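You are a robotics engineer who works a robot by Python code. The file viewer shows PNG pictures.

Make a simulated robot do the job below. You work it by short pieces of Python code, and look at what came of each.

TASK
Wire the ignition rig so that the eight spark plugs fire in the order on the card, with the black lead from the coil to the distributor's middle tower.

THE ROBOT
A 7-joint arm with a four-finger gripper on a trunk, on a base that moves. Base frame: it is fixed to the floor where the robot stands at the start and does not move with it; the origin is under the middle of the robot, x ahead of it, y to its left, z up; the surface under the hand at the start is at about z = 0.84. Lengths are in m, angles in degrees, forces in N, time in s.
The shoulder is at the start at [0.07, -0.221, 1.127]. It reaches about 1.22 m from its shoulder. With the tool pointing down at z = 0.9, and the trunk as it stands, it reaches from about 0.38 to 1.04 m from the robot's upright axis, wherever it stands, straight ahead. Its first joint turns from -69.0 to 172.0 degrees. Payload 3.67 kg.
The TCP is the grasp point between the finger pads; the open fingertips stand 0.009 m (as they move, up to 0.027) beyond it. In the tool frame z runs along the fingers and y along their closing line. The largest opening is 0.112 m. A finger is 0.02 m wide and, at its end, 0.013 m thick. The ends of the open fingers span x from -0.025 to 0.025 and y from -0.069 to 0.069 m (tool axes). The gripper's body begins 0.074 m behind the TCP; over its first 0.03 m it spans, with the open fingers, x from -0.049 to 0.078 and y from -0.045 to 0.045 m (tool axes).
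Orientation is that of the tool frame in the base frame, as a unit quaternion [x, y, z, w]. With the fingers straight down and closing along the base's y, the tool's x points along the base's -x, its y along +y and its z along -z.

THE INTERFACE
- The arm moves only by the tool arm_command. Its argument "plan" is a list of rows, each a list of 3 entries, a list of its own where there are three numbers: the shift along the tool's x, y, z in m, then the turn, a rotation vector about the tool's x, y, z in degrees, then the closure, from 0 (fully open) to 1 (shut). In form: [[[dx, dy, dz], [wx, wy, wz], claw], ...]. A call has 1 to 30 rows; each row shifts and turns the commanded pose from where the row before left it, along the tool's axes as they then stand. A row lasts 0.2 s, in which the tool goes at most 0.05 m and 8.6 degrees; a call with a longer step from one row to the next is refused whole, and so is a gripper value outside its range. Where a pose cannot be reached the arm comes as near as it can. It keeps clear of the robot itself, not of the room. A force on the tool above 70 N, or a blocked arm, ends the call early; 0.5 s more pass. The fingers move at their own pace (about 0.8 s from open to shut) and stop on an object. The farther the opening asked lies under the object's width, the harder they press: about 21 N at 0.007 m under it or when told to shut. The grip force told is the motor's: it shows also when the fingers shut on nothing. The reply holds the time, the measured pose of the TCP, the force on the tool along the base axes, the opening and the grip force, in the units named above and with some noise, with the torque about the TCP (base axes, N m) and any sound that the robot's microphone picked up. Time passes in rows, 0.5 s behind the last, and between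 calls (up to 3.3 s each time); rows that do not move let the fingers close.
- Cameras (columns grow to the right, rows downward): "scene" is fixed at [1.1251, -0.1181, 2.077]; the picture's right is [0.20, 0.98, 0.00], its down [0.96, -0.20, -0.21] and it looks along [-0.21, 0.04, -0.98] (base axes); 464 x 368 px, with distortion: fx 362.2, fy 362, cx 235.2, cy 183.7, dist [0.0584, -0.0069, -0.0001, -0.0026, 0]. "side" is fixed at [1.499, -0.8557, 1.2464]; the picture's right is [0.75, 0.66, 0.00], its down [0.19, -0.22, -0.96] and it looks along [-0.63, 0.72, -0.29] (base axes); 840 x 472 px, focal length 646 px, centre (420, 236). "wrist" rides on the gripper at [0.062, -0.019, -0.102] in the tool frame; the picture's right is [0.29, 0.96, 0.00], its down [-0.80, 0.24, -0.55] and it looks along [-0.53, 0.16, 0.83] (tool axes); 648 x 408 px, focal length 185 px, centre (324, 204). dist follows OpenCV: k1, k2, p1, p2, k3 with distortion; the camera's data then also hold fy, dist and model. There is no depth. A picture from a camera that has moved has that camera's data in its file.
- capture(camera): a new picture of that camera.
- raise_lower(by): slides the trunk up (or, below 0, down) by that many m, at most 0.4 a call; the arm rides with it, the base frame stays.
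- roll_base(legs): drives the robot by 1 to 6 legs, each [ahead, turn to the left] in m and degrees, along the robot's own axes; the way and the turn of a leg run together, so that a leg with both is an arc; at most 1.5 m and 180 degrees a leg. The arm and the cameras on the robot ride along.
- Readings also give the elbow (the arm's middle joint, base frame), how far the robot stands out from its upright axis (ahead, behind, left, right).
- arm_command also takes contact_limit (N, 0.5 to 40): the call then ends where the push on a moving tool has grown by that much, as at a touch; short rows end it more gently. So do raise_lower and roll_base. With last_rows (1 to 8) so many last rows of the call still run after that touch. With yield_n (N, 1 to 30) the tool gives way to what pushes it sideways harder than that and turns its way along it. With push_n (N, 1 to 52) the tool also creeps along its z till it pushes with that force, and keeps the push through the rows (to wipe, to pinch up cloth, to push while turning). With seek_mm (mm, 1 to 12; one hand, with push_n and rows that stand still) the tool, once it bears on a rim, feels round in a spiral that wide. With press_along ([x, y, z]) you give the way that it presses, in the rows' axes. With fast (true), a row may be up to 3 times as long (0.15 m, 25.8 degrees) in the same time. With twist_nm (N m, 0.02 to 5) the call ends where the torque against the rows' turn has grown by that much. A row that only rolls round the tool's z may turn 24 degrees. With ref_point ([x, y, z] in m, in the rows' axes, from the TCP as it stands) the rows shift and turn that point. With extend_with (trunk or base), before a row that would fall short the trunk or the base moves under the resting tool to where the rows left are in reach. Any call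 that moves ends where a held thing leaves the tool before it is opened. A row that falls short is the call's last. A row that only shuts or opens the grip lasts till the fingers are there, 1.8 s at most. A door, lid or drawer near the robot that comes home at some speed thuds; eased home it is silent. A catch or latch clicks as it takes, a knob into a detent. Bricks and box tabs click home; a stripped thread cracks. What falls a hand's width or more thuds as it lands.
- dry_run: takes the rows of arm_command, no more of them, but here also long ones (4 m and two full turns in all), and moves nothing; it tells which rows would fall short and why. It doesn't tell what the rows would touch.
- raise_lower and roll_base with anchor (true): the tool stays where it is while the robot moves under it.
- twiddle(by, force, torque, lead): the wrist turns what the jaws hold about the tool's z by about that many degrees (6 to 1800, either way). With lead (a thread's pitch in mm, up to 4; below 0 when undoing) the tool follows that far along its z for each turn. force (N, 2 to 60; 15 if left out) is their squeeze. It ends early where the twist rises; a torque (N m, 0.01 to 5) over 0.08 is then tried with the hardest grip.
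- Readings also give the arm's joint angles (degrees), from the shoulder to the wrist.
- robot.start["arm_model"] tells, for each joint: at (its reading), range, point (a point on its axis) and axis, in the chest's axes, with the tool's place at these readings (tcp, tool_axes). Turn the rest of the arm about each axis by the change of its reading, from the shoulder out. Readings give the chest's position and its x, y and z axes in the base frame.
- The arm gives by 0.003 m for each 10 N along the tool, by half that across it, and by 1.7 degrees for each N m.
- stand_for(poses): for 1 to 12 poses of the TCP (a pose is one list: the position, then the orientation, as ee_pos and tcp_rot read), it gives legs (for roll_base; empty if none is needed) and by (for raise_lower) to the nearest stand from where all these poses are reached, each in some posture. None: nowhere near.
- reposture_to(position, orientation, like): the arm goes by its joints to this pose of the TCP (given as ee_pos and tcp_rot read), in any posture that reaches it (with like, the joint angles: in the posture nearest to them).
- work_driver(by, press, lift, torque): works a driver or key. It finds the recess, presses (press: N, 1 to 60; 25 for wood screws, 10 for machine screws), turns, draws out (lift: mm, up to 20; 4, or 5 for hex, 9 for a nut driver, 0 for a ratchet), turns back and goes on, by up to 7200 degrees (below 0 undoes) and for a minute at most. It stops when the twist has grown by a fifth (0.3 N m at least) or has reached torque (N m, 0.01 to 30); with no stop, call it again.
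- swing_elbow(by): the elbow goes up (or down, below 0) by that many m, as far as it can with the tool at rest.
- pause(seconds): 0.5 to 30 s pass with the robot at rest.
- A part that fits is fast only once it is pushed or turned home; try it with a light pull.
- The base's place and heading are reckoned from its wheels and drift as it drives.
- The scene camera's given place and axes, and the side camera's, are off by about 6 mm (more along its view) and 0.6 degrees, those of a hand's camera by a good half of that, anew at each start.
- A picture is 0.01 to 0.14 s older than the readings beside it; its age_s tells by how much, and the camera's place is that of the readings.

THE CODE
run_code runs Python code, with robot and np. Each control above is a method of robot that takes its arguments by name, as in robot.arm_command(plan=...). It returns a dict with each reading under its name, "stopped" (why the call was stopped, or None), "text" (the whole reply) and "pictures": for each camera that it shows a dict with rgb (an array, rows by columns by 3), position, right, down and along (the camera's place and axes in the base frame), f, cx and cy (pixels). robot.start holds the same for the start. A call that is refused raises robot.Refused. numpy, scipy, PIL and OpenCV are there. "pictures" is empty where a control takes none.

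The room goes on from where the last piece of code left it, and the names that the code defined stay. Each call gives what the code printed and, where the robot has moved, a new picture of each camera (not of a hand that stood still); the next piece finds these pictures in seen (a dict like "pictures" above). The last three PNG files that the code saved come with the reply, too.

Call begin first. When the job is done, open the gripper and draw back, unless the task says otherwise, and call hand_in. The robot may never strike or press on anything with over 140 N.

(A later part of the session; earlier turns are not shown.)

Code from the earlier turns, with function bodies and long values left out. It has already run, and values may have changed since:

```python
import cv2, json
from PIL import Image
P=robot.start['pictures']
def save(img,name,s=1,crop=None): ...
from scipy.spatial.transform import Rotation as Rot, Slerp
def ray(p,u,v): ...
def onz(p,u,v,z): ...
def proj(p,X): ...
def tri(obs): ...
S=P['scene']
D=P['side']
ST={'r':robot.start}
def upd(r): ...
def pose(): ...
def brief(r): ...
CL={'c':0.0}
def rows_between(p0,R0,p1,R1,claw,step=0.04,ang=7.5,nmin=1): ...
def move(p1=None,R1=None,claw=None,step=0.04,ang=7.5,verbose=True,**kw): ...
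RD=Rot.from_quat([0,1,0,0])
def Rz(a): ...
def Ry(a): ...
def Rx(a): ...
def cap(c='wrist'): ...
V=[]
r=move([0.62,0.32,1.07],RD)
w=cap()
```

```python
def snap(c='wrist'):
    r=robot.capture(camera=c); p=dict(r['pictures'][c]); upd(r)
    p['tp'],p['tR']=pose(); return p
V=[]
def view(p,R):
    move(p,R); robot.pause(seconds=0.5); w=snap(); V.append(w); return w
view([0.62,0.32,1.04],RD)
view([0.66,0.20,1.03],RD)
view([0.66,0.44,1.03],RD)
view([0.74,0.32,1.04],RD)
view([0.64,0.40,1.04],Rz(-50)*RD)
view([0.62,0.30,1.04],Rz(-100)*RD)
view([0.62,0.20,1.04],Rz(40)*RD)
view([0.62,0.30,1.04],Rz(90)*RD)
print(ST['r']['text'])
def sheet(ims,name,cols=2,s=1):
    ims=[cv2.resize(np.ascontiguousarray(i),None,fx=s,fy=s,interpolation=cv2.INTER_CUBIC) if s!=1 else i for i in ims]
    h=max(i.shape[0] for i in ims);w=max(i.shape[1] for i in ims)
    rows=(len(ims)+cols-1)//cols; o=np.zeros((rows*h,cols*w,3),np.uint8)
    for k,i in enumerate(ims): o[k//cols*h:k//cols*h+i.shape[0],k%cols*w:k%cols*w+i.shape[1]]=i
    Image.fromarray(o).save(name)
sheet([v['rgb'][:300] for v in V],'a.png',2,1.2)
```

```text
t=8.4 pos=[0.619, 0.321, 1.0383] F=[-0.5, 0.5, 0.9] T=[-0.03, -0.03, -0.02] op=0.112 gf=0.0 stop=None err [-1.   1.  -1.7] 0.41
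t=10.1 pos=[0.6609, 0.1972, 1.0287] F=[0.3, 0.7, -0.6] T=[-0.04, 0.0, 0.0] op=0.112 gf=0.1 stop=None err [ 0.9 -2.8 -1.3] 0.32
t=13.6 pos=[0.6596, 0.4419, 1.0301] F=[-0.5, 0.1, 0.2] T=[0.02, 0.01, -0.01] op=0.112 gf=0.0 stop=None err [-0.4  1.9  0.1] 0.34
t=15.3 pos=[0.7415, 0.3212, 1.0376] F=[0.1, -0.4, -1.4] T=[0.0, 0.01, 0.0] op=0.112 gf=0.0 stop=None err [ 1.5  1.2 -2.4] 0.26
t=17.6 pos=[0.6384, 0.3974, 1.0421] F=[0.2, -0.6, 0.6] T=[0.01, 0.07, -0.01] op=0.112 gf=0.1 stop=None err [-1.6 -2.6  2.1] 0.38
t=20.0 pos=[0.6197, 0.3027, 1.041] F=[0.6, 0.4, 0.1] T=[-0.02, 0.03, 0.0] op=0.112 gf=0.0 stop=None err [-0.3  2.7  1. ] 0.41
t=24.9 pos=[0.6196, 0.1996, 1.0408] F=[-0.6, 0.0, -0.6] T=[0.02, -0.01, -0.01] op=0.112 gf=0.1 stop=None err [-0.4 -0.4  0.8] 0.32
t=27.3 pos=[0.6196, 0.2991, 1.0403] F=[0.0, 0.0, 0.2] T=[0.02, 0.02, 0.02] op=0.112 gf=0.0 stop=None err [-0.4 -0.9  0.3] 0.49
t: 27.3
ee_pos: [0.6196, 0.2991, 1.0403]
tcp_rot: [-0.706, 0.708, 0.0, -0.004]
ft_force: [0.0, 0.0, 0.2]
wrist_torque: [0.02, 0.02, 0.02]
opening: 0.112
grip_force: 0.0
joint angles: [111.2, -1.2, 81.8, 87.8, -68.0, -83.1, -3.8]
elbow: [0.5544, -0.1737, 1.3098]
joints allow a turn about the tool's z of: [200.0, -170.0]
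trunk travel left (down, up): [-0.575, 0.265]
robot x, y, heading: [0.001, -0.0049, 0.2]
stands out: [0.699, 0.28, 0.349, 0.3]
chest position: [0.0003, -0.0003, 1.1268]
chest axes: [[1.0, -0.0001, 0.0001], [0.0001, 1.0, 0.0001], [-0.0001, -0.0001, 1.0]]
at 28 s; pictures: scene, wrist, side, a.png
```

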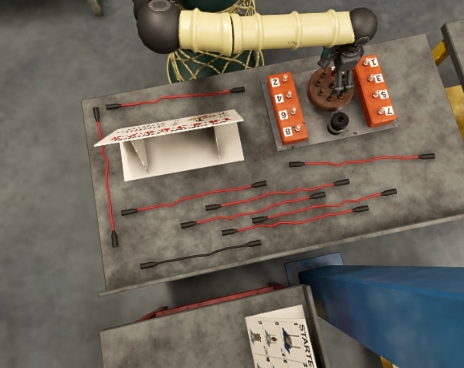

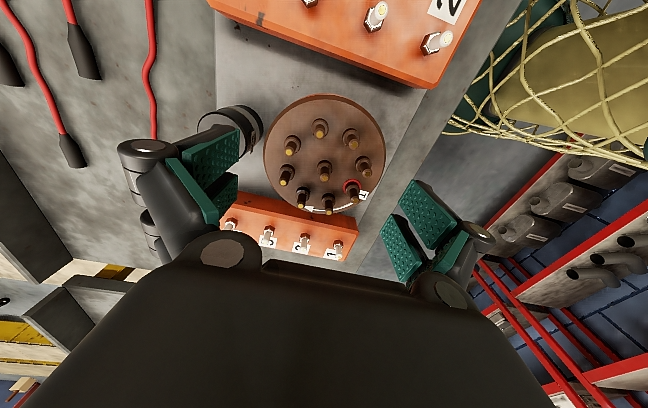

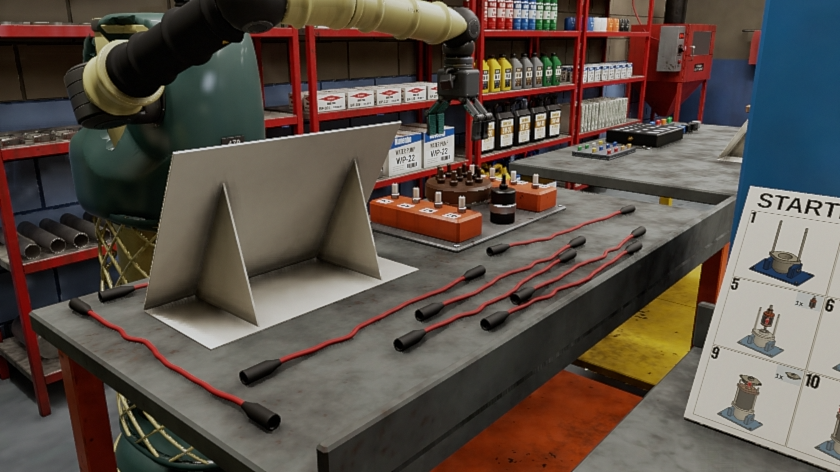

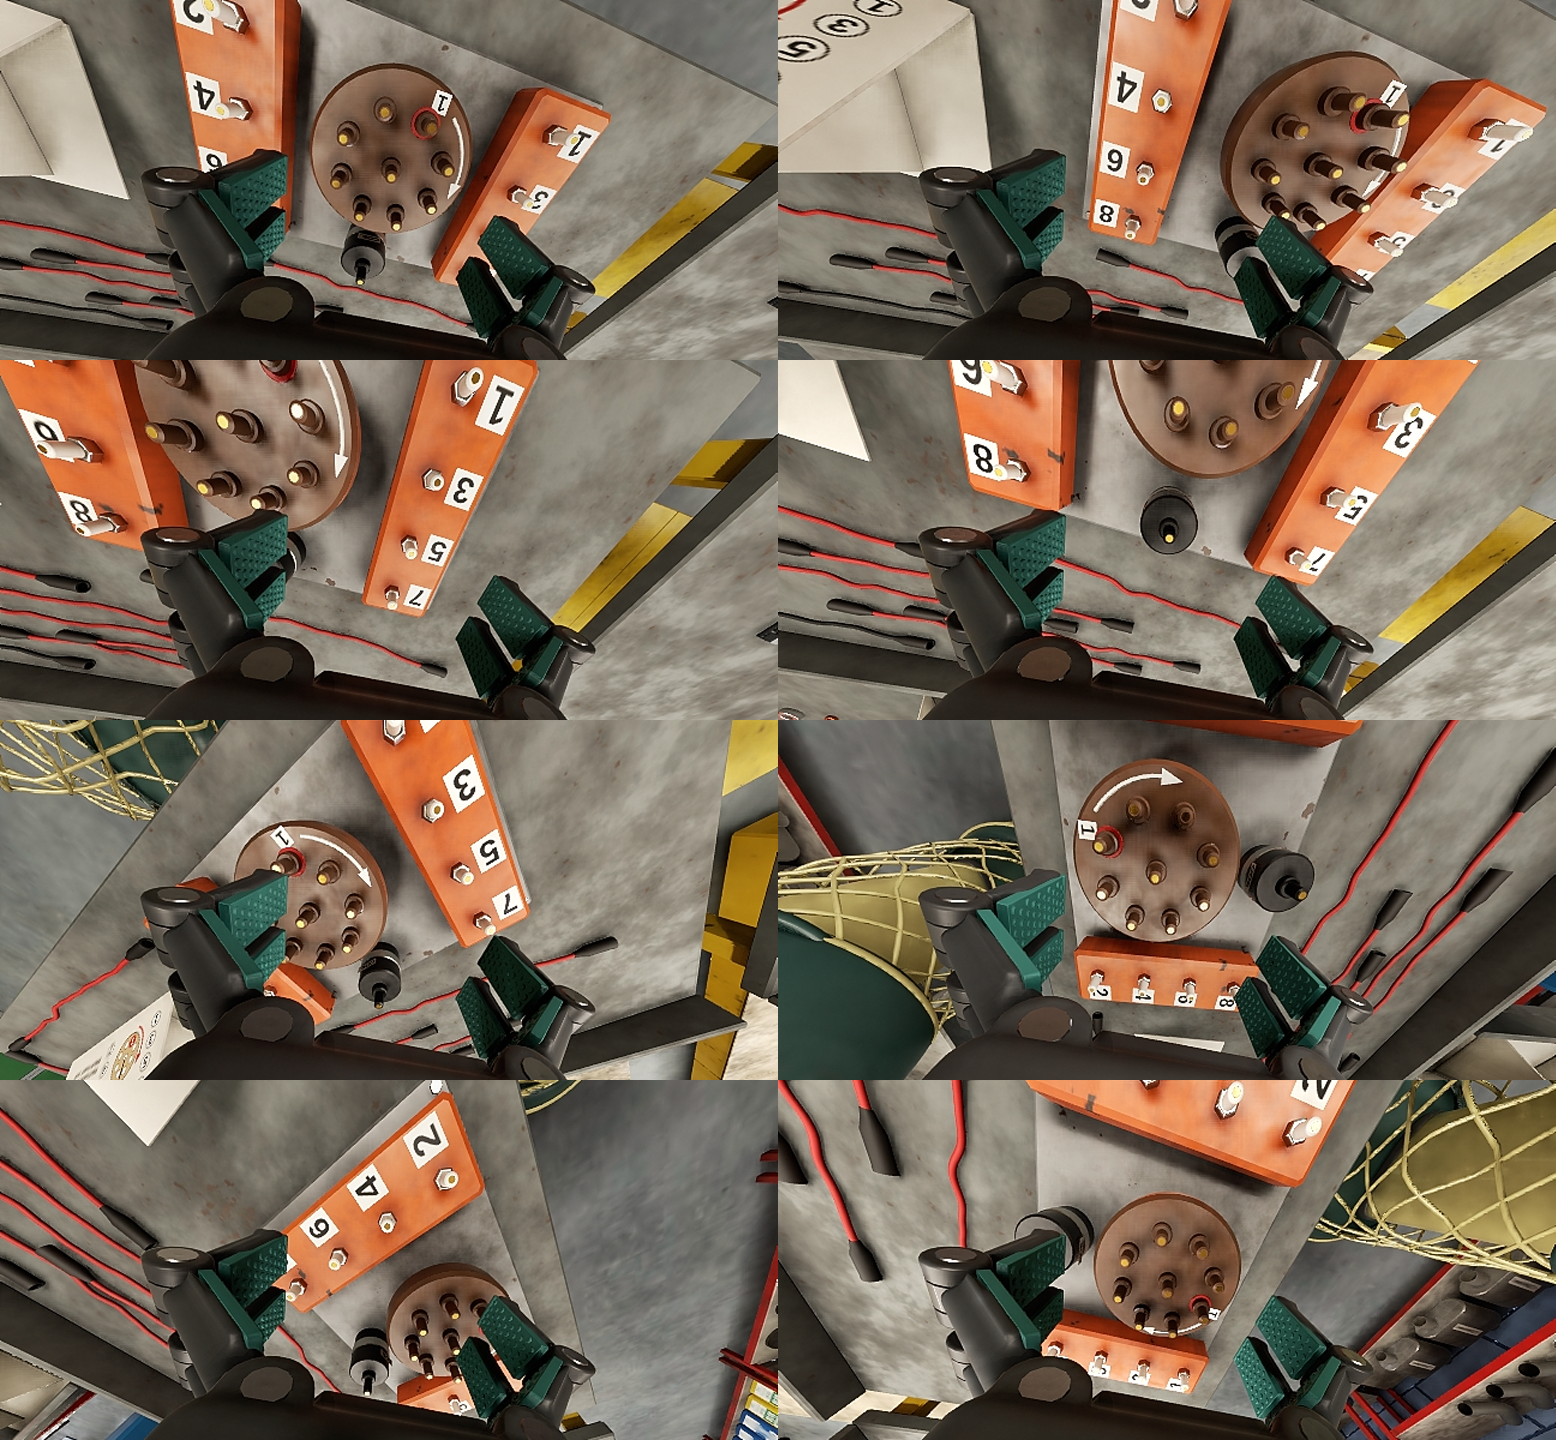

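```python
OB0={0:dict(T0=(430,128),T1=(447,169),T2=(431,210),T3=(396,226),T4=(360,216),T5=(335,181),T6=(343,138),T7=(384,112),C=(390,175),K=(360,282),P4=(221,109),P1=(575,140),P3=(537,203),P2=(205,12)),
1:dict(T0=(1403,119),T1=(1401,167),T2=(1364,208),T3=(1320,224),T4=(1285,214),T5=(1275,179),T6=(1302,130),T7=(1359,102),C=(1336,172),P4=(1162,101),P6=(1143,179),P8=(1131,235),P2=(1187,3)),
2:dict(T2=(298,410),T3=(296,476),T4=(257,503),T5=(204,488),T6=(152,431),C=(222,421),P3=(436,481),P5=(411,552),P7=(392,604),P1=(476,377),P6=(42,443),P8=(80,530)),
3:dict(T3=(1225,432),T4=(1179,408),T2=(1281,393),K=(1169,537),P8=(998,471),P6=(987,369),P3=(1416,412)),
4:dict(T0=(277,867),T1=(327,878),T2=(352,913),T3=(346,948),T4=(318,965),C=(302,922),K=(380,1005),P3=(433,811),P5=(467,878),P7=(490,930)),
5:dict(T0=(1099,846),T7=(1100,895),T6=(1132,927),T5=(1171,929),T4=(1203,902),T3=(1212,859),T2=(1186,817),T1=(1135,810),C=(1154,879),K=(1303,894)),
6:dict(P2=(453,1179),P4=(387,1225),P6=(335,1265),P8=(292,1296),K=(367,1395),T6=(454,1312),T5=(421,1330),T4=(415,1356),T3=(431,1375)),
7:dict(T6=(1162,1241),T5=(1126,1261),T4=(1120,1296),T3=(1142,1327),T2=(1175,1335),T1=(1204,1316),T0=(1219,1285),T7=(1203,1252),C=(1169,1291),P4=(1236,1091),P2=(1313,1125))}
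OB={}
for k,d in OB0.items():
    OB[k]={n:np.array([(u-778*(k%2)+0.5)/1.2-0.5,(v-360*(k//2)+0.5)/1.2-0.5]) for n,(u,v) in d.items()}
# view 7 naming check by triangulation from others
names=['T%d'%i for i in range(8)]+['C','K']+['P%d'%i for i in range(1,9)]
X0={}
for n in names:
    o=[(V[k],*OB[k][n]) for k in OB if n in OB[k] and k!=7]
    X0[n],e=tri(o); print(n,X0[n],e)
for n in names: print(n,proj(V[7],X0[n])[0]*1.2+[778,1080])
```

```text
T0 [0.5643 0.3397 0.9536] [0.0026, 0.0005, 0.0012, 0.0013]
T1 [0.5905 0.3661 0.9523] [0.0025, 0.0014, 0.0015, 0.0008]
T2 [0.6209 0.3641 0.9563] [0.0061, 0.0059, 0.0286, 0.0089, 0.0054, 0.0054]
T3 [0.6502 0.3433 0.9473] [0.0069, 0.0032, 0.0261, 0.008, 0.0068, 0.0025, 0.0044]
T4 [0.6547 0.3084 0.9452] [0.0055, 0.0006, 0.0227, 0.0063, 0.0104, 0.004, 0.002]
T5 [0.6353 0.2821 0.9439] [0.0091, 0.0067, 0.0258, 0.0106, 0.0032]
T6 [0.5986 0.2769 0.9562] [0.0073, 0.0081, 0.03, 0.0082, 0.0072]
T7 [0.5646 0.3029 0.9546] [0.0018, 0.0004, 0.0021]
C [0.6085 0.3204 0.9539] [0.0013, 0.0003, 0.0037, 0.0023, 0.0022]
K [0.7334 0.3227 0.9549] [0.0013, 0.0024, 0.0021, 0.0024, 0.0034]
P1 [0.5409 0.4649 0.9324] [0.001, 0.001]
P2 [0.5466 0.1755 0.9366] [0.0003, 0.0033, 0.0034]
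P3 [0.6014 0.4646 0.9352] [0.0051, 0.0029, 0.0032, 0.0021]
P4 [0.6038 0.1752 0.9305] [0.0006, 0.0006, 0.0012]
P5 [0.6849 0.4769 0.8696] [0.0002, 0.0002]
P6 [0.6663 0.1756 0.9315] [0.0009, 0.002, 0.0022, 0.0014]
P7 [0.7673 0.4778 0.8658] [0.0003, 0.0003]
P8 [0.7277 0.1766 0.9328] [0.0009, 0.0015, 0.001, 0.0015]
T0 [1208.9591 1319.2207]
T1 [1176.2877 1332.8751]
T2 [1148.7313 1326.7893]
T3 [1125.3997 1297.915 ]
T4 [1128.1001 1262.2866]
T5 [1156.3708 1239.0996]
T6 [1200.3167 1249.3949]
T7 [1224.2059 1287.2502]
C [1173.1067 1291.3283]
K [1031.3188 1255.8691]
P1 [1187.6526 1387.5744]
P2 [1318.5917 1121.7879]
P3 [1145.6571 1380.5707]
P4 [1242.6411 1090.864 ]
P5 [1094.9748 1343.6212]
P6 [1153.5878 1051.2058]
P7 [1040.8309 1330.5928]
P8 [1051.5793 1007.1954]
at 28 s; pictures: none, as the robot has not moved
```

```python
from scipy.optimize import least_squares
o=OB[2]; t=[o.pop('T%d'%i) for i in range(2,7)]
for i,x in zip(range(1,6),t): o['T%d'%i]=x
o=OB[7]; t={i:o.pop('T%d'%i) for i in range(8)}
for i in range(8): o['T%d'%((i-1)%8)]=t[i]
def refine(img,uv,plug=False,rad=4):
    im=img.astype(float)
    u,v=uv
    for it in range(4):
        x0,y0=int(round(u)),int(round(v))
        ys,xs=np.mgrid[max(0,y0-rad-1):y0+rad+2,max(0,x0-rad-1):x0+rad+2]
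        c=im[ys,xs]
        f=(c[...,1]-c[...,2]) if plug else c[...,1]
        m=((xs-u)**2+(ys-v)**2)<=(rad+0.5)**2
        lo,hi=np.percentile(f[m],10),np.percentile(f[m],92)
        wt=np.clip((f-lo)/(hi-lo+1e-6)-0.4,0,0.4)*m
        u,v=(wt*xs).sum()/wt.sum(),(wt*ys).sum()/wt.sum()
    return np.array([u,v])
OR={k:{n:refine(V[k]['rgb'],uv,n[0]=='P',5 if n[0]!='P' else 4) for n,uv in d.items()} for k,d in OB.items()}
tiles=[]
for k,d in OR.items():
    for n,uv in d.items():
        im=cv2.getRectSubPix(np.ascontiguousarray(V[k]['rgb']),(21,21),tuple(map(float,uv)))
        im=cv2.resize(im,None,fx=5,fy=5,interpolation=cv2.INTER_CUBIC); cv2.circle(im,(52,52),2,(0,0,255),-1)
        cv2.putText(im,f'{k}{n}',(2,14),0,0.5,(0,255,0),1); tiles.append(im)
sheet(tiles,'a.png',13)
# camera in tool frame as given
for v in V[:3]:
    R=v['tR']; print(R.inv().apply(v['position']-v['tp']),R.inv().apply(v['right']),R.inv().apply(v['down']),R.inv().apply(v['along']))
```

```text
[ 0.0632 -0.0189 -0.1035] [0.2871 0.9578 0.0002] [-0.797   0.239  -0.5548] [-0.5315  0.1591  0.832 ]
[ 0.062  -0.0189 -0.1045] [ 0.2883  0.9575 -0.0003] [-0.7963  0.2396 -0.5554] [-0.5318  0.1603  0.8316]
[ 0.0613 -0.0196 -0.1033] [ 0.2886  0.9575 -0.0026] [-0.7935  0.2377 -0.5601] [-0.5358  0.1637  0.8284]
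at 28 s; pictures: a.png
```

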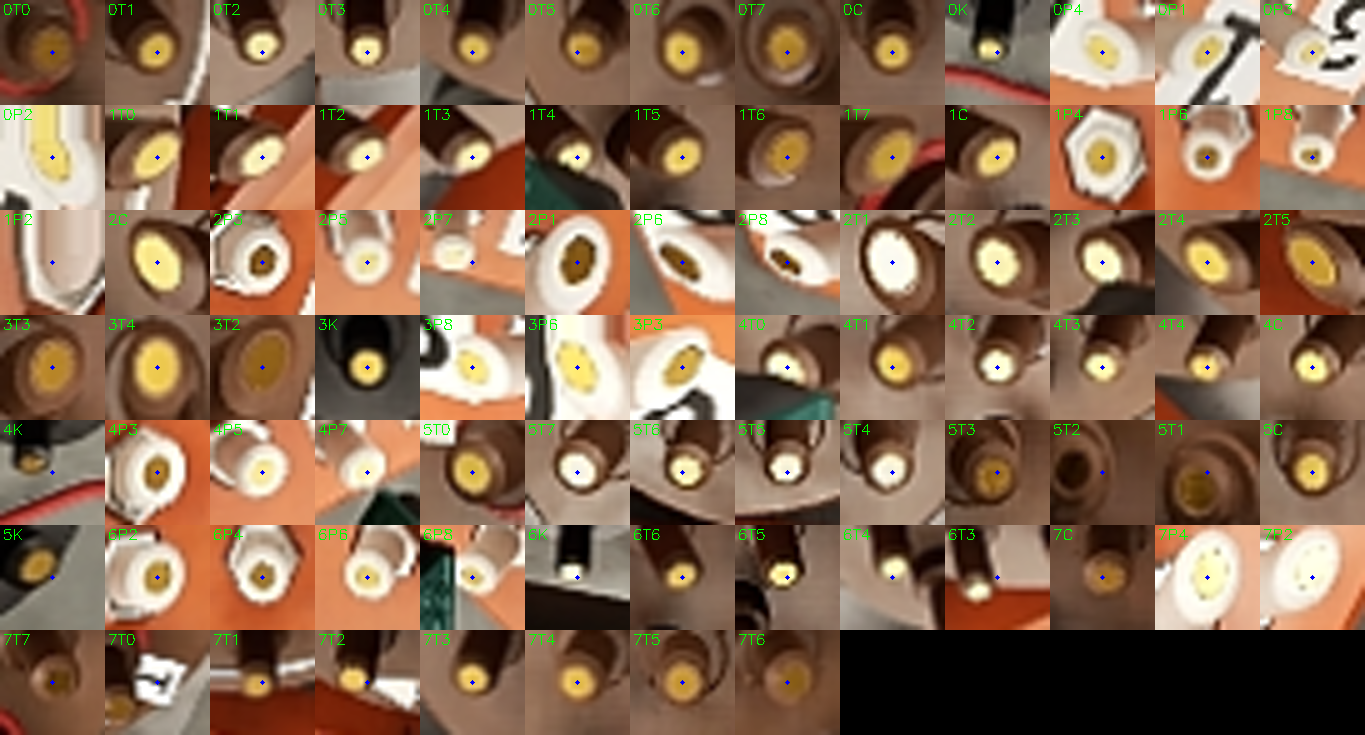

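```python
for i in range(4):
    r=robot.capture(camera='wrist'); p=r['pictures']['wrist']; print(list(r.keys()) if i==0 else '',r.get('ee_pos'),r.get('tcp_rot'),p['position'],p['along'])
for i in range(4):
    r=upd(robot.pause(seconds=0.5)); print(r['t'],r['ee_pos'],r['tcp_rot'],r['ft_force'],r['joint angles'])
for k,n in [(0,'K'),(0,'P2'),(1,'P2'),(2,'P7'),(4,'T0'),(4,'K'),(5,'T2'),(5,'T1'),(5,'K'),(6,'K'),(6,'T4'),(6,'T3'),(7,'P2'),(7,'T0'),(7,'T2'),(7,'T1')]:
    OR[k].pop(n,None)
for k,n in [(0,'K'),(2,'P7'),(4,'K'),(5,'K'),(6,'K'),(5,'T2')]:
    OR[k][n]=OB[k][n]
def corr(p,c):
    q=dict(p); M=np.stack([p['right'],p['down'],p['along']],1)
    q['position']=np.array(p['position'])+M@c[:3]
    M2=M@Rot.from_rotvec(c[3:6]).as_matrix()
    q['right'],q['down'],q['along']=M2.T
    if len(c)>6: q['f']=p['f']*(1+c[6])
    return q
def model(x):
    cx,cy,zt,rad,a0,kx,ky,kz,px,py,pz,pa,pw,ps=x
    X={'C':np.array([cx,cy,zt]),'K':np.array([kx,ky,kz])}
    for i in range(8):
        a=np.radians(a0-45*i); X['T%d'%i]=np.array([cx+rad*np.cos(a),cy+rad*np.sin(a),zt])
    for i in range(8):
        l=np.array([(i//2-1.5)*ps,pw*(1 if i%2==0 else -1),0]); X['P%d'%(i+1)]=np.array([px,py,pz])+Rz(pa).apply(l)
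    return X
def res(x):
    X=model(x[:14]); c=x[14:]; out=[]
    for k,d in OR.items():
        q=corr(V[k],c)
        for n,uv in d.items(): out+=list(proj(q,X[n])[0]-(uv+0.5))
    return np.array(out+list(c[:3]/0.004*0.3)+list(c[3:6]/0.007*0.3))
x0=np.array([0.6085,0.32,0.954,0.047,157.5,0.733,0.32,0.955,0.635,0.32,0.932,0,0.145,0.061]+[0]*6)
s=least_squares(res,x0,loss='soft_l1',f_scale=0.5,x_scale='jac')
print(s.x, np.sqrt(np.mean(s.fun**2)))
XP=model(s.x[:14]); CC=s.x[14:]
for n in names:
    o=[(corr(V[k],CC),*(OR[k][n]+0.5)) for k in OR if n in OR[k]]
    print(n,XP[n],tri(o) if len(o)>1 else '')
```

```text
['stopped', 'text', 'taken', 'pictures'] None None [0.6405 0.2376 1.1444] [-0.1623  0.5273 -0.8341]
 None None [0.6405 0.2376 1.1444] [-0.1623  0.5273 -0.8341]
 None None [0.6405 0.2376 1.1444] [-0.1623  0.5273 -0.8341]
 None None [0.6405 0.2376 1.1444] [-0.1623  0.5273 -0.8341]
28.3 [0.6199, 0.299, 1.0402] [-0.706, 0.708, 0.0, -0.004] [-0.1, -0.1, 1.4] [111.2, -1.2, 81.8, 87.9, -68.0, -82.9, -3.6]
28.8 [0.6199, 0.299, 1.0402] [-0.706, 0.708, 0.0, -0.004] [-0.7, 0.3, -0.2] [111.2, -1.2, 81.8, 87.9, -68.0, -82.9, -3.6]
29.3 [0.6199, 0.299, 1.0402] [-0.706, 0.708, 0.0, -0.004] [0.2, -0.5, 0.3] [111.2, -1.2, 81.8, 87.9, -68.0, -82.9, -3.6]
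29.8 [0.6199, 0.299, 1.0402] [-0.706, 0.708, 0.0, -0.004] [-1.3, -0.1, 0.1] [111.2, -1.2, 81.8, 87.9, -68.0, -82.9, -3.6]
[  0.6103   0.3231   0.9512   0.0472 157.4539   0.7342   0.3237   0.949    0.6352   0.3233   0.9251  -0.0696   0.1453   0.0621   0.0023  -0.0026   0.006
   0.0023  -0.0026   0.0079] 0.6071637065187258
T0 [0.5668 0.3412 0.9512] (array([0.5668, 0.3411, 0.9513]), [0.0007, 0.0001, 0.0008])
T1 [0.5923 0.3667 0.9512] (array([0.592 , 0.3666, 0.9513]), [0.0004, 0.0002, 0.0007, 0.0005])
T2 [0.6284 0.3667 0.9512] (array([0.6286, 0.3666, 0.9511]), [0.0007, 0.0003, 0.0004, 0.0009, 0.0014, 0.0012])
T3 [0.6539 0.3411 0.9512] (array([0.6538, 0.3414, 0.9508]), [0.0004, 0.0004, 0.0008, 0.0004, 0.0011, 0.0003, 0.0008])
T4 [0.6539 0.305  0.9512] (array([0.6538, 0.3052, 0.9505]), [0.0002, 0.0006, 0.0006, 0.0004, 0.0015, 0.0011, 0.0004])
T5 [0.6283 0.2795 0.9512] (array([0.6281, 0.2794, 0.9519]), [0.0006, 0.0004, 0.0006, 0.0004, 0.0012, 0.0007])
T6 [0.5922 0.2796 0.9512] (array([0.5922, 0.2798, 0.9512]), [0.0009, 0.0004, 0.0009, 0.0005, 0.0015])
T7 [0.5667 0.3051 0.9512] (array([0.5671, 0.3052, 0.951 ]), [0.0006, 0.0005, 0.0007, 0.0011])
C [0.6103 0.3231 0.9512] (array([0.6103, 0.3232, 0.9505]), [0.0006, 0.0004, 0.0006, 0.0012, 0.0007, 0.0016])
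K [0.7342 0.3237 0.949 ] (array([0.7337, 0.3242, 0.9498]), [0.0007, 0.001, 0.002, 0.001, 0.0019])
P1 [0.5422 0.4688 0.9251] (array([0.5423, 0.4682, 0.926 ]), [0.0007, 0.0007])
P2 [0.5418 0.1781 0.9251] 
P3 [0.6043 0.4687 0.9251] (array([0.6043, 0.4688, 0.9252]), [0.0006, 0.001, 0.0008, 0.0006])
P4 [0.604  0.178  0.9251] (array([0.6039, 0.1779, 0.9247]), [0.0006, 0.0003, 0.0006, 0.0006])
P5 [0.6665 0.4686 0.9251] (array([0.6744, 0.4725, 0.9024]), [0.0003, 0.0003])
P6 [0.6661 0.178  0.9251] (array([0.6662, 0.1779, 0.925 ]), [0.0002, 0.0002, 0.0003, 0.0003])
P7 [0.7286 0.4686 0.9251] (array([0.7346, 0.4699, 0.9143]), [0.001, 0.001])
P8 [0.7283 0.1779 0.9251] (array([0.7283, 0.178 , 0.9253]), [0.0003, 0.0002, 0.0003, 0.0004])
at 30 s; pictures: scene, wrist, side
```

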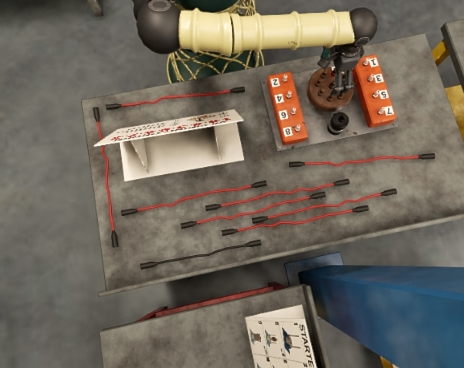

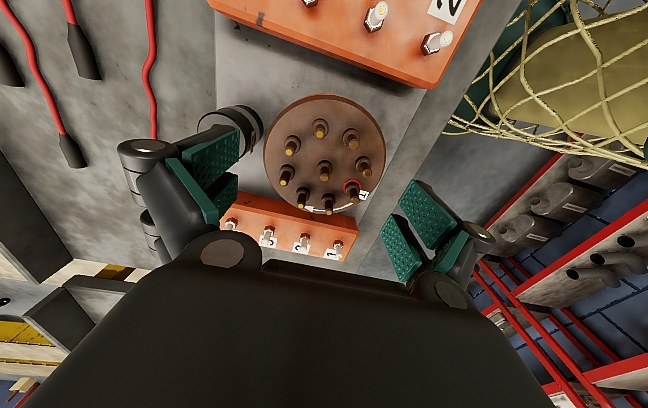

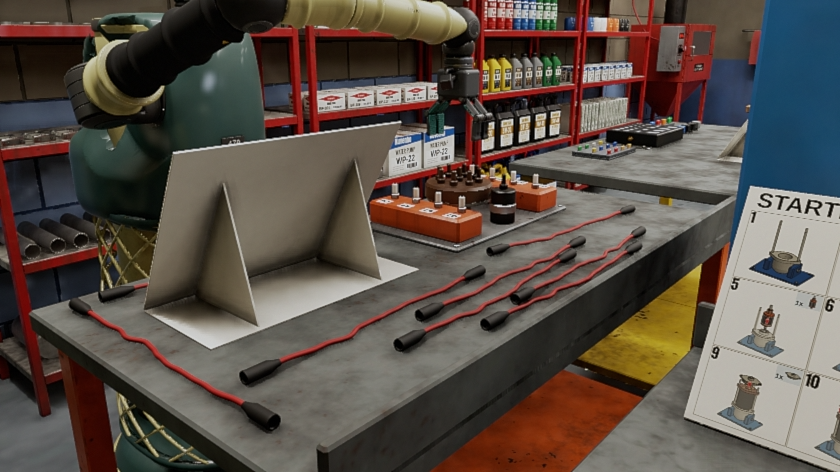

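```python
AM=robot.start['arm_model']; Q0=np.array(AM['at']); AP=np.array(AM['point']); AX=np.array(AM['axis']); AX/=np.linalg.norm(AX,axis=1)[:,None]
QR=np.array(AM['range']); TCP0=np.array(AM['tcp']); TR0=np.array(AM['tool_axes']).T
def rodr(a,t):
    K=np.array([[0,-a[2],a[1]],[a[2],0,-a[0]],[-a[1],a[0],0]]); return np.eye(3)+np.sin(t)*K+(1-np.cos(t))*K@K
def fk(q,cp=None,cR=None):
    cp=np.array(ST['r']['chest position']) if cp is None else cp
    cR=np.array(ST['r']['chest axes']).T if cR is None else cR
    R=cR.copy(); t=cp.copy(); pts=[];axs=[]
    for i in range(7):
        pts.append(R@AP[i]+t); axs.append(R@AX[i])
        Ri=rodr(AX[i],np.radians(q[i]-Q0[i])); t=t+R@(AP[i]-Ri@AP[i]); R=R@Ri
    return R@TCP0+t,R@TR0,np.array(pts),np.array(axs)
p,R,pts,_=fk(ST['r']['joint angles']); print(p,ST['r']['ee_pos'],pts,ST['r']['elbow'])
def snap(c='wrist'):
    upd(robot.pause(seconds=0.5))
    p=dict(robot.capture(camera=c)['pictures'][c]); p['tp'],p['tR']=pose(); return p
def view(p,R):
    move(p,R); w=snap(); V.append(w); return w
move([0.62,0.30,1.08],RD)
print(ST['r']['joint angles'],ST['r']['elbow'])
view([0.60,0.32,1.02],Ry(-40)*RD)
print(ST['r']['joint angles'],ST['r']['elbow'])
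view([0.62,0.30,1.03],Rx(35)*RD)
print(ST['r']['joint angles'],ST['r']['elbow'])
view([0.62,0.33,1.03],Rx(-35)*RD)
print(ST['r']['joint angles'],ST['r']['elbow'])
view([0.63,0.32,1.03],Ry(30)*RD)
print(ST['r']['joint angles'],ST['r']['elbow'])
sheet([v['rgb'][:300] for v in V[8:]],'a.png',2,1.2)
```

```text
[0.6208 0.2994 1.0405] [0.6199, 0.299, 1.0402] [[ 0.0703 -0.1361  1.1269]
 [ 0.0703 -0.2214  1.1269]
 [ 0.2157 -0.2182  1.1833]
 [ 0.5562 -0.1743  1.3097]
 [ 0.6004 -0.0229  1.3036]
 [ 0.6221  0.3002  1.262 ]
 [ 0.6218  0.3     1.207 ]] [0.5587, -0.1772, 1.3086]
t=32.8 pos=[0.6216, 0.3007, 1.0789] F=[-0.5, 0.1, -0.2] T=[0.04, 0.01, 0.03] op=0.112 gf=0.0 stop=None err [ 1.6  0.7 -1.1] 0.2
[122.2, -3.1, 73.2, 86.6, -55.5, -76.1, 80.3] [0.5138, -0.1565, 1.3944]
t=34.4 pos=[0.6008, 0.3215, 1.0172] F=[0.0, 0.4, -0.1] T=[-0.01, 0.0, -0.02] op=0.112 gf=0.1 stop=None err [ 0.8  1.5 -2.8] 0.18
[138.3, -15.0, 60.8, 104.8, -89.8, -57.7, 117.8] [0.4124, -0.0554, 1.4847]
t=36.9 pos=[0.6199, 0.2992, 1.0319] F=[-0.6, -1.2, 0.2] T=[-0.01, 0.01, -0.01] op=0.112 gf=0.1 stop=None err [-0.1 -0.8  1.9] 0.38
[112.3, 11.8, 75.6, 102.9, -66.9, -41.9, 83.8] [0.5492, -0.2957, 1.316]
t=40.3 pos=[0.6199, 0.3289, 1.0298] F=[0.3, 0.4, 0.4] T=[0.01, 0.0, 0.0] op=0.112 gf=0.0 stop=None err [-0.1 -1.1 -0.2] 0.46
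[119.3, -22.9, 65.2, 66.6, -56.5, -105.4, 76.5] [0.4812, 0.0126, 1.343]
t=42.7 pos=[0.6301, 0.3216, 1.0325] F=[0.0, 0.6, -0.3] T=[0.0, 0.0, 0.01] op=0.112 gf=0.0 stop=None err [0.1 1.6 2.5] 0.48
[106.2, -6.9, 78.3, 68.5, -41.7, -93.4, 72.0] [0.5636, -0.1246, 1.2631]
at 43 s; pictures: scene, wrist, side, a.png
```

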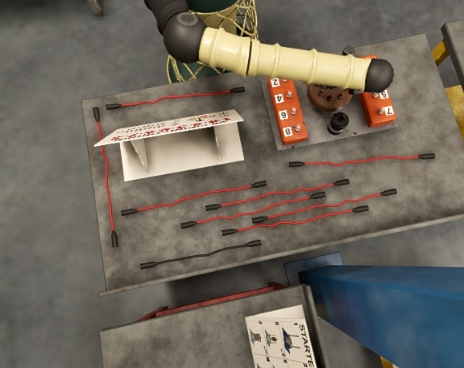

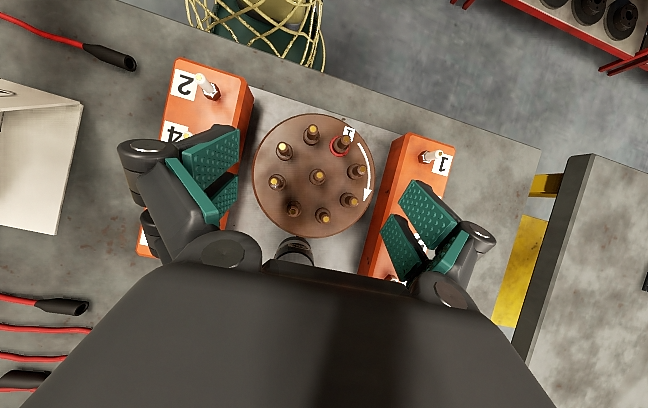

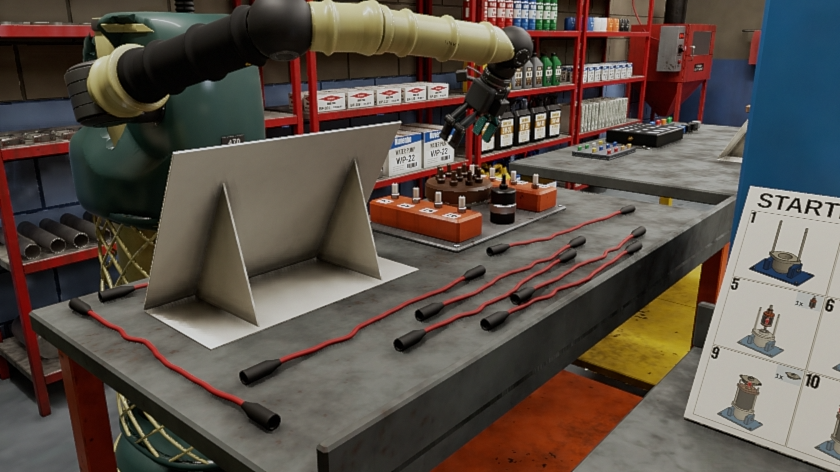

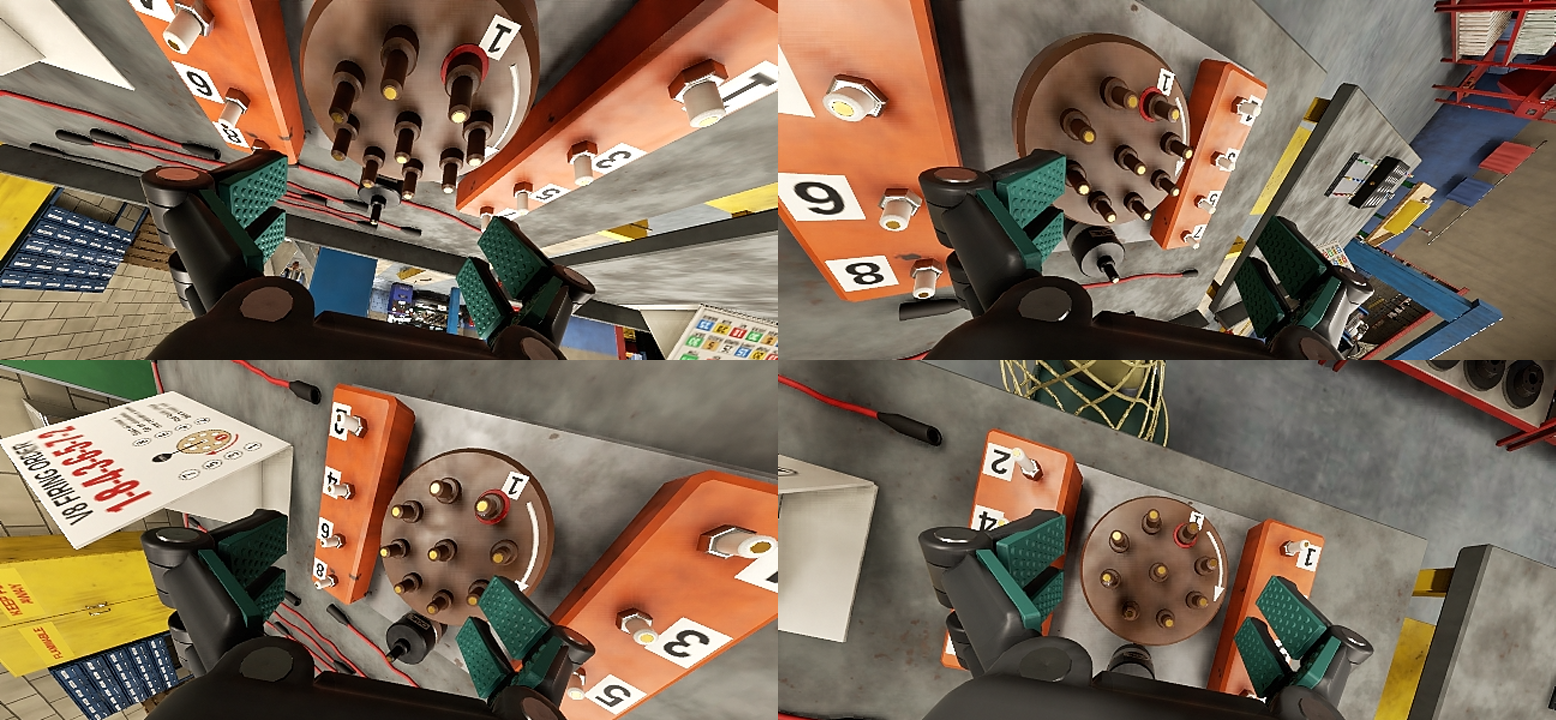

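```python
vis={8:['T0','T1','T2','T3','T4','T5','T6','T7','C','K','P4','P6','P1','P3','P5'],9:['T0','T1','T2','T3','T4','T5','T6','T7','C','K','P4','P6','P8'],10:['T0','T1','T3','T4','T5','T6','T7','C','K','P1','P3','P5'],11:['T0','T1','T2','T3','T5','T6','T7','C','P2','P1']}
tiles=[]
for k,ns in vis.items():
    q=corr(V[k],CC); OR[k]={}
    for n in ns:
        uv0=proj(q,XP[n])[0]-0.5
        uv=refine(V[k]['rgb'],uv0,n[0]=='P',5); OR[k][n]=uv
        im=cv2.getRectSubPix(np.ascontiguousarray(V[k]['rgb']),(21,21),tuple(map(float,uv)))
        im=cv2.resize(im,None,fx=5,fy=5,interpolation=cv2.INTER_CUBIC); cv2.circle(im,(52,52),2,(0,0,255),-1)
        cv2.circle(im,tuple(int(a) for a in (52+5*(uv0-uv))),2,(255,0,0),-1)
        cv2.putText(im,f'{k}{n}',(2,14),0,0.5,(0,255,0),1); tiles.append(im)
sheet(tiles,'a.png',13)
```

```text
Traceback (most recent call last):
  File "code10", line 8, in <module>
    uv=refine(V[k]['rgb'],uv0,n[0]=='P',5); OR[k][n]=uv
  File "code7", line 13, in refine
    c=im[ys,xs]
      ~~^^^^^^^
IndexError: index 648 is out of bounds for axis 1 with size 648
at 43 s; pictures: none, as the robot has not moved
```

```python
def refine(img,uv,plug=False,rad=4):
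    im=img.astype(float); u,v=uv; H,Wd=img.shape[:2]
    for it in range(4):
        x0,y0=int(round(u)),int(round(v))
        ys,xs=np.mgrid[max(0,y0-rad-1):min(H,y0+rad+2),max(0,x0-rad-1):min(Wd,x0+rad+2)]
        c=im[ys,xs]
        f=(c[...,1]-c[...,2]) if plug else c[...,1]
        m=((xs-u)**2+(ys-v)**2)<=(rad+0.5)**2
        lo,hi=np.percentile(f[m],10),np.percentile(f[m],92)
        wt=np.clip((f-lo)/(hi-lo+1e-6)-0.4,0,0.4)*m
        u,v=(wt*xs).sum()/wt.sum(),(wt*ys).sum()/wt.sum()
    return np.array([u,v])
vis[10].remove('P1')
tiles=[]
for k,ns in vis.items():
    q=corr(V[k],CC); OR[k]={}
    for n in ns:
        uv0=proj(q,XP[n])[0]-0.5
        uv=refine(V[k]['rgb'],uv0,n[0]=='P',5); OR[k][n]=uv
        im=cv2.getRectSubPix(np.ascontiguousarray(V[k]['rgb']),(21,21),tuple(map(float,uv)))
        im=cv2.resize(im,None,fx=5,fy=5,interpolation=cv2.INTER_CUBIC); cv2.circle(im,(52,52),2,(0,0,255),-1)
        cv2.circle(im,tuple(int(a) for a in (52+5*(uv0-uv))),2,(255,0,0),-1)
        cv2.putText(im,f'{k}{n}',(2,14),0,0.5,(0,255,0),1); tiles.append(im)
sheet(tiles,'a.png',13)
```

```text
at 43 s; pictures: a.png
```

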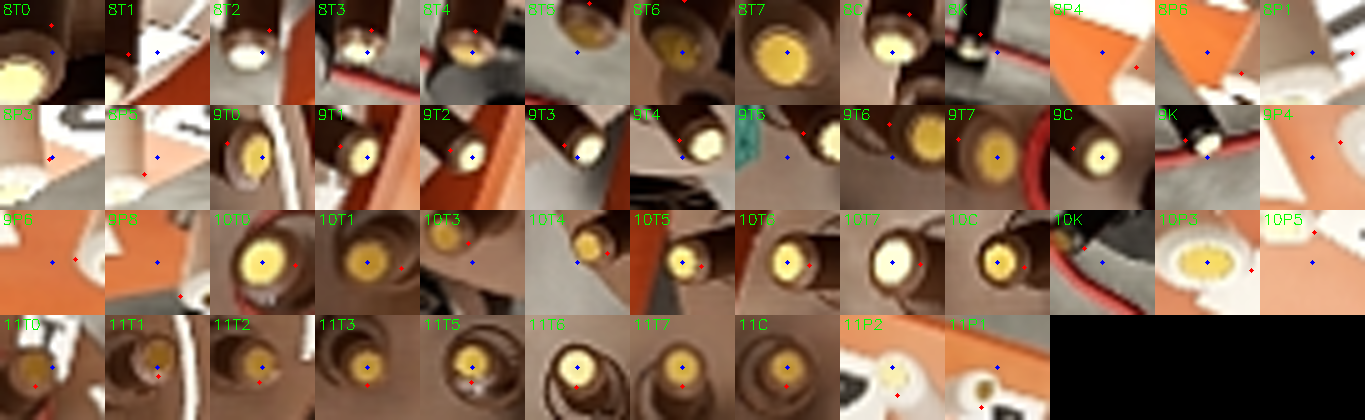

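```python
keep={8:['T7','C','T2'],9:['T1','T2','T7','C'],10:['T0','T1','T5','T6','T7','C','P3'],11:['T3','T5','T6','T7','C']}
for k in keep: OR[k]={n:OR[k][n] for n in keep[k]}
s=least_squares(res,s.x,loss='soft_l1',f_scale=0.5,x_scale='jac'); print(s.x, np.sqrt(np.mean(s.fun**2)))
XP=model(s.x[:14]); CC=s.x[14:]
tiles=[]
for k,ns in vis.items():
    q=corr(V[k],CC); OR[k]={}
    for n in ns:
        uv0=proj(q,XP[n])[0]-0.5
        uv=refine(V[k]['rgb'],uv0,n[0]=='P',5)
        if np.linalg.norm(uv-uv0)<2: OR[k][n]=uv
        im=cv2.getRectSubPix(np.ascontiguousarray(V[k]['rgb']),(21,21),tuple(map(float,uv)))
        im=cv2.resize(im,None,fx=5,fy=5,interpolation=cv2.INTER_CUBIC); cv2.circle(im,(52,52),2,(0,0,255),-1)
        cv2.circle(im,tuple(int(a) for a in (52+5*(uv0-uv))),2,(255,0,0),-1)
        cv2.putText(im,f'{k}{n}',(2,14),0,0.5,(0,255,0),1); tiles.append(im)
sheet(tiles,'a.png',13)
s=least_squares(res,s.x,loss='soft_l1',f_scale=0.5,x_scale='jac'); print(s.x, np.sqrt(np.mean(s.fun**2)))
XP=model(s.x[:14]); CC=s.x[14:]
for k,d in OR.items():
    q=corr(V[k],CC); e=np.array([proj(q,XP[n])[0]-(uv+0.5) for n,uv in d.items()]); print(k,e.mean(0),e.std(0))
```

```text
[  0.6104   0.3231   0.9598   0.0471 157.5193   0.734    0.3237   0.958    0.6354   0.3232   0.9336  -0.1027   0.1452   0.0622   0.0026   0.0013  -0.0013
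  -0.0018  -0.0034   0.0069] 0.6538981148930846
[  0.6105   0.3231   0.9603   0.047  157.4971   0.734    0.3236   0.9585   0.6355   0.3232   0.9342  -0.1057   0.1451   0.0622   0.0025   0.0015  -0.0017
  -0.0025  -0.0035   0.0071] 0.6429803367248034
0 [-0.3895  0.613 ] [0.4846 0.4363]
1 [-0.0398  0.4434] [0.2427 0.3381]
2 [0.2852 0.2628] [0.2764 0.4224]
3 [-0.0395 -0.8178] [0.5062 0.5834]
4 [-0.0849  1.2055] [0.3328 0.2518]
5 [-0.0064 -0.6038] [0.3565 0.4586]
6 [-0.5011 -0.3709] [0.2922 0.6825]
7 [0.7793 0.0406] [0.492  0.3522]
8 [0.535  0.1349] [0.5915 0.4408]
9 [-0.3874 -0.5066] [0.3966 0.3758]
10 [-0.1583 -0.7517] [0.426  0.2329]
11 [ 0.8539 -0.3675] [0.1935 0.3574]
at 43 s; pictures: a.png
```

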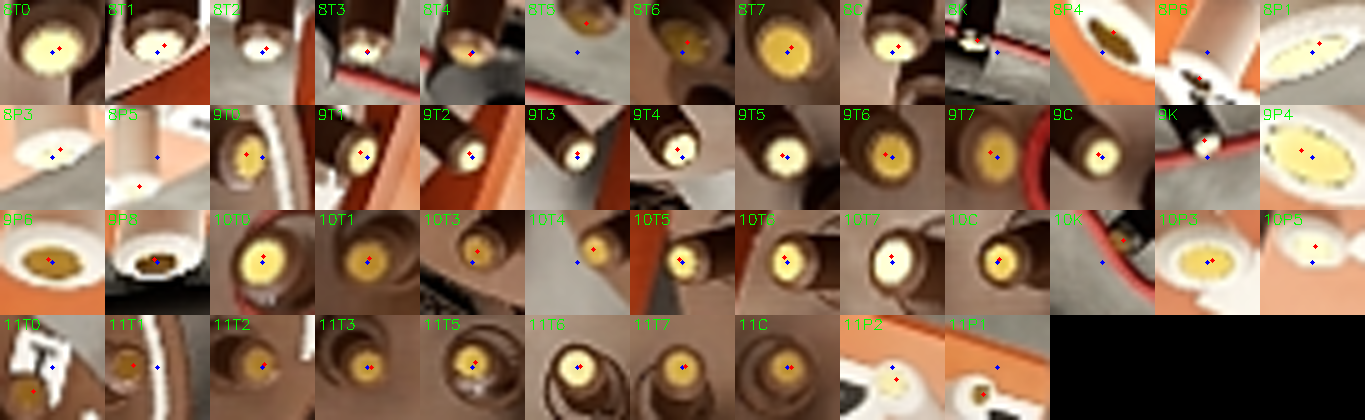

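```python
def W_(p): return corr(p,CC)
move([0.66,0.30,1.10],RD)
r=upd(robot.raise_lower(by=0.12,anchor=True)); print(r['text'])
r=upd(robot.swing_elbow(by=0.2)); print(r['text'])
move([0.85,0.2,1.05],RD)
B=[]
move([0.87,0.17,0.93],RD); B.append(snap())
move([0.86,0.19,0.92],Rz(-90)*RD); B.append(snap())
print(ST['r']['joint angles'],ST['r']['elbow'])
sheet([v['rgb'][:300] for v in B],'a.png',1,2.2)
```

```text
t=44.4 pos=[0.6592, 0.2992, 1.0995] F=[0.7, -0.7, -0.6] T=[-0.03, 0.01, 0.02] op=0.112 gf=0.0 stop=None err [-0.8 -0.8 -0.5] 0.46
t: 46.8
ee_pos: [0.6597, 0.2994, 1.098]
tcp_rot: [-0.001, 1.0, 0.003, 0.002]
ft_force: [-0.2, 0.1, -0.4]
wrist_torque: [-0.01, -0.01, 0.02]
opening: 0.112
grip_force: 0.1
joint angles: [113.8, -3.8, 70.4, 84.7, -63.2, -72.6, 80.1]
elbow: [0.5463, -0.1513, 1.4462]
trunk travel left (down, up): [-0.695, 0.145]
robot x, y, heading: [0.001, -0.0049, 0.2]
stands out: [0.71, 0.28, 0.378, 0.3]
chest position: [0.0006, -0.0005, 1.2474]
chest axes: [[1.0, 0.0, -0.0002], [0.0, 1.0, 0.0], [0.0002, 0.0, 1.0]]
t: 48.3
ee_pos: [0.6589, 0.3003, 1.0984]
tcp_rot: [0.0, 1.0, 0.004, 0.002]
ft_force: [-0.3, 0.7, -0.2]
wrist_torque: [-0.02, -0.03, 0.0]
opening: 0.112
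grip_force: 0.1
joint angles: [134.0, -16.1, 45.9, 84.7, -27.8, -54.5, 60.5]
elbow: [0.44, -0.0517, 1.5699]
out of reach, approached as far as the arm can: row 1
trunk travel left (down, up): [-0.695, 0.145]
robot x, y, heading: [0.001, -0.0049, 0.2]
stands out: [0.723, 0.28, 0.378, 0.304]
chest position: [-0.001, 0.0014, 1.2463]
chest axes: [[1.0, -0.0001, 0.0005], [0.0001, 1.0, -0.0006], [-0.0005, 0.0006, 1.0]]
t=50.1 pos=[0.8523, 0.2009, 1.0481] F=[-0.6, 0.0, 0.5] T=[-0.03, -0.06, 0.02] op=0.112 gf=0.2 stop=None err [ 2.3  0.9 -1.9] 0.36
t=51.4 pos=[0.8691, 0.1671, 0.9304] F=[-0.5, -1.6, 0.8] T=[0.0, -0.03, 0.01] op=0.112 gf=0.2 stop=None err [-0.9 -2.9  0.4] 0.36
t=54.7 pos=[0.8589, 0.1921, 0.9214] F=[-0.3, -0.1, 0.3] T=[0.02, 0.01, 0.03] op=0.112 gf=0.0 stop=None err [-1.1  2.1  1.4] 0.3
[112.2, -17.0, 26.0, 61.5, -22.7, -53.1, 129.4] [0.5403, -0.0537, 1.4034]
at 55 s; pictures: scene, wrist, side, a.png
```

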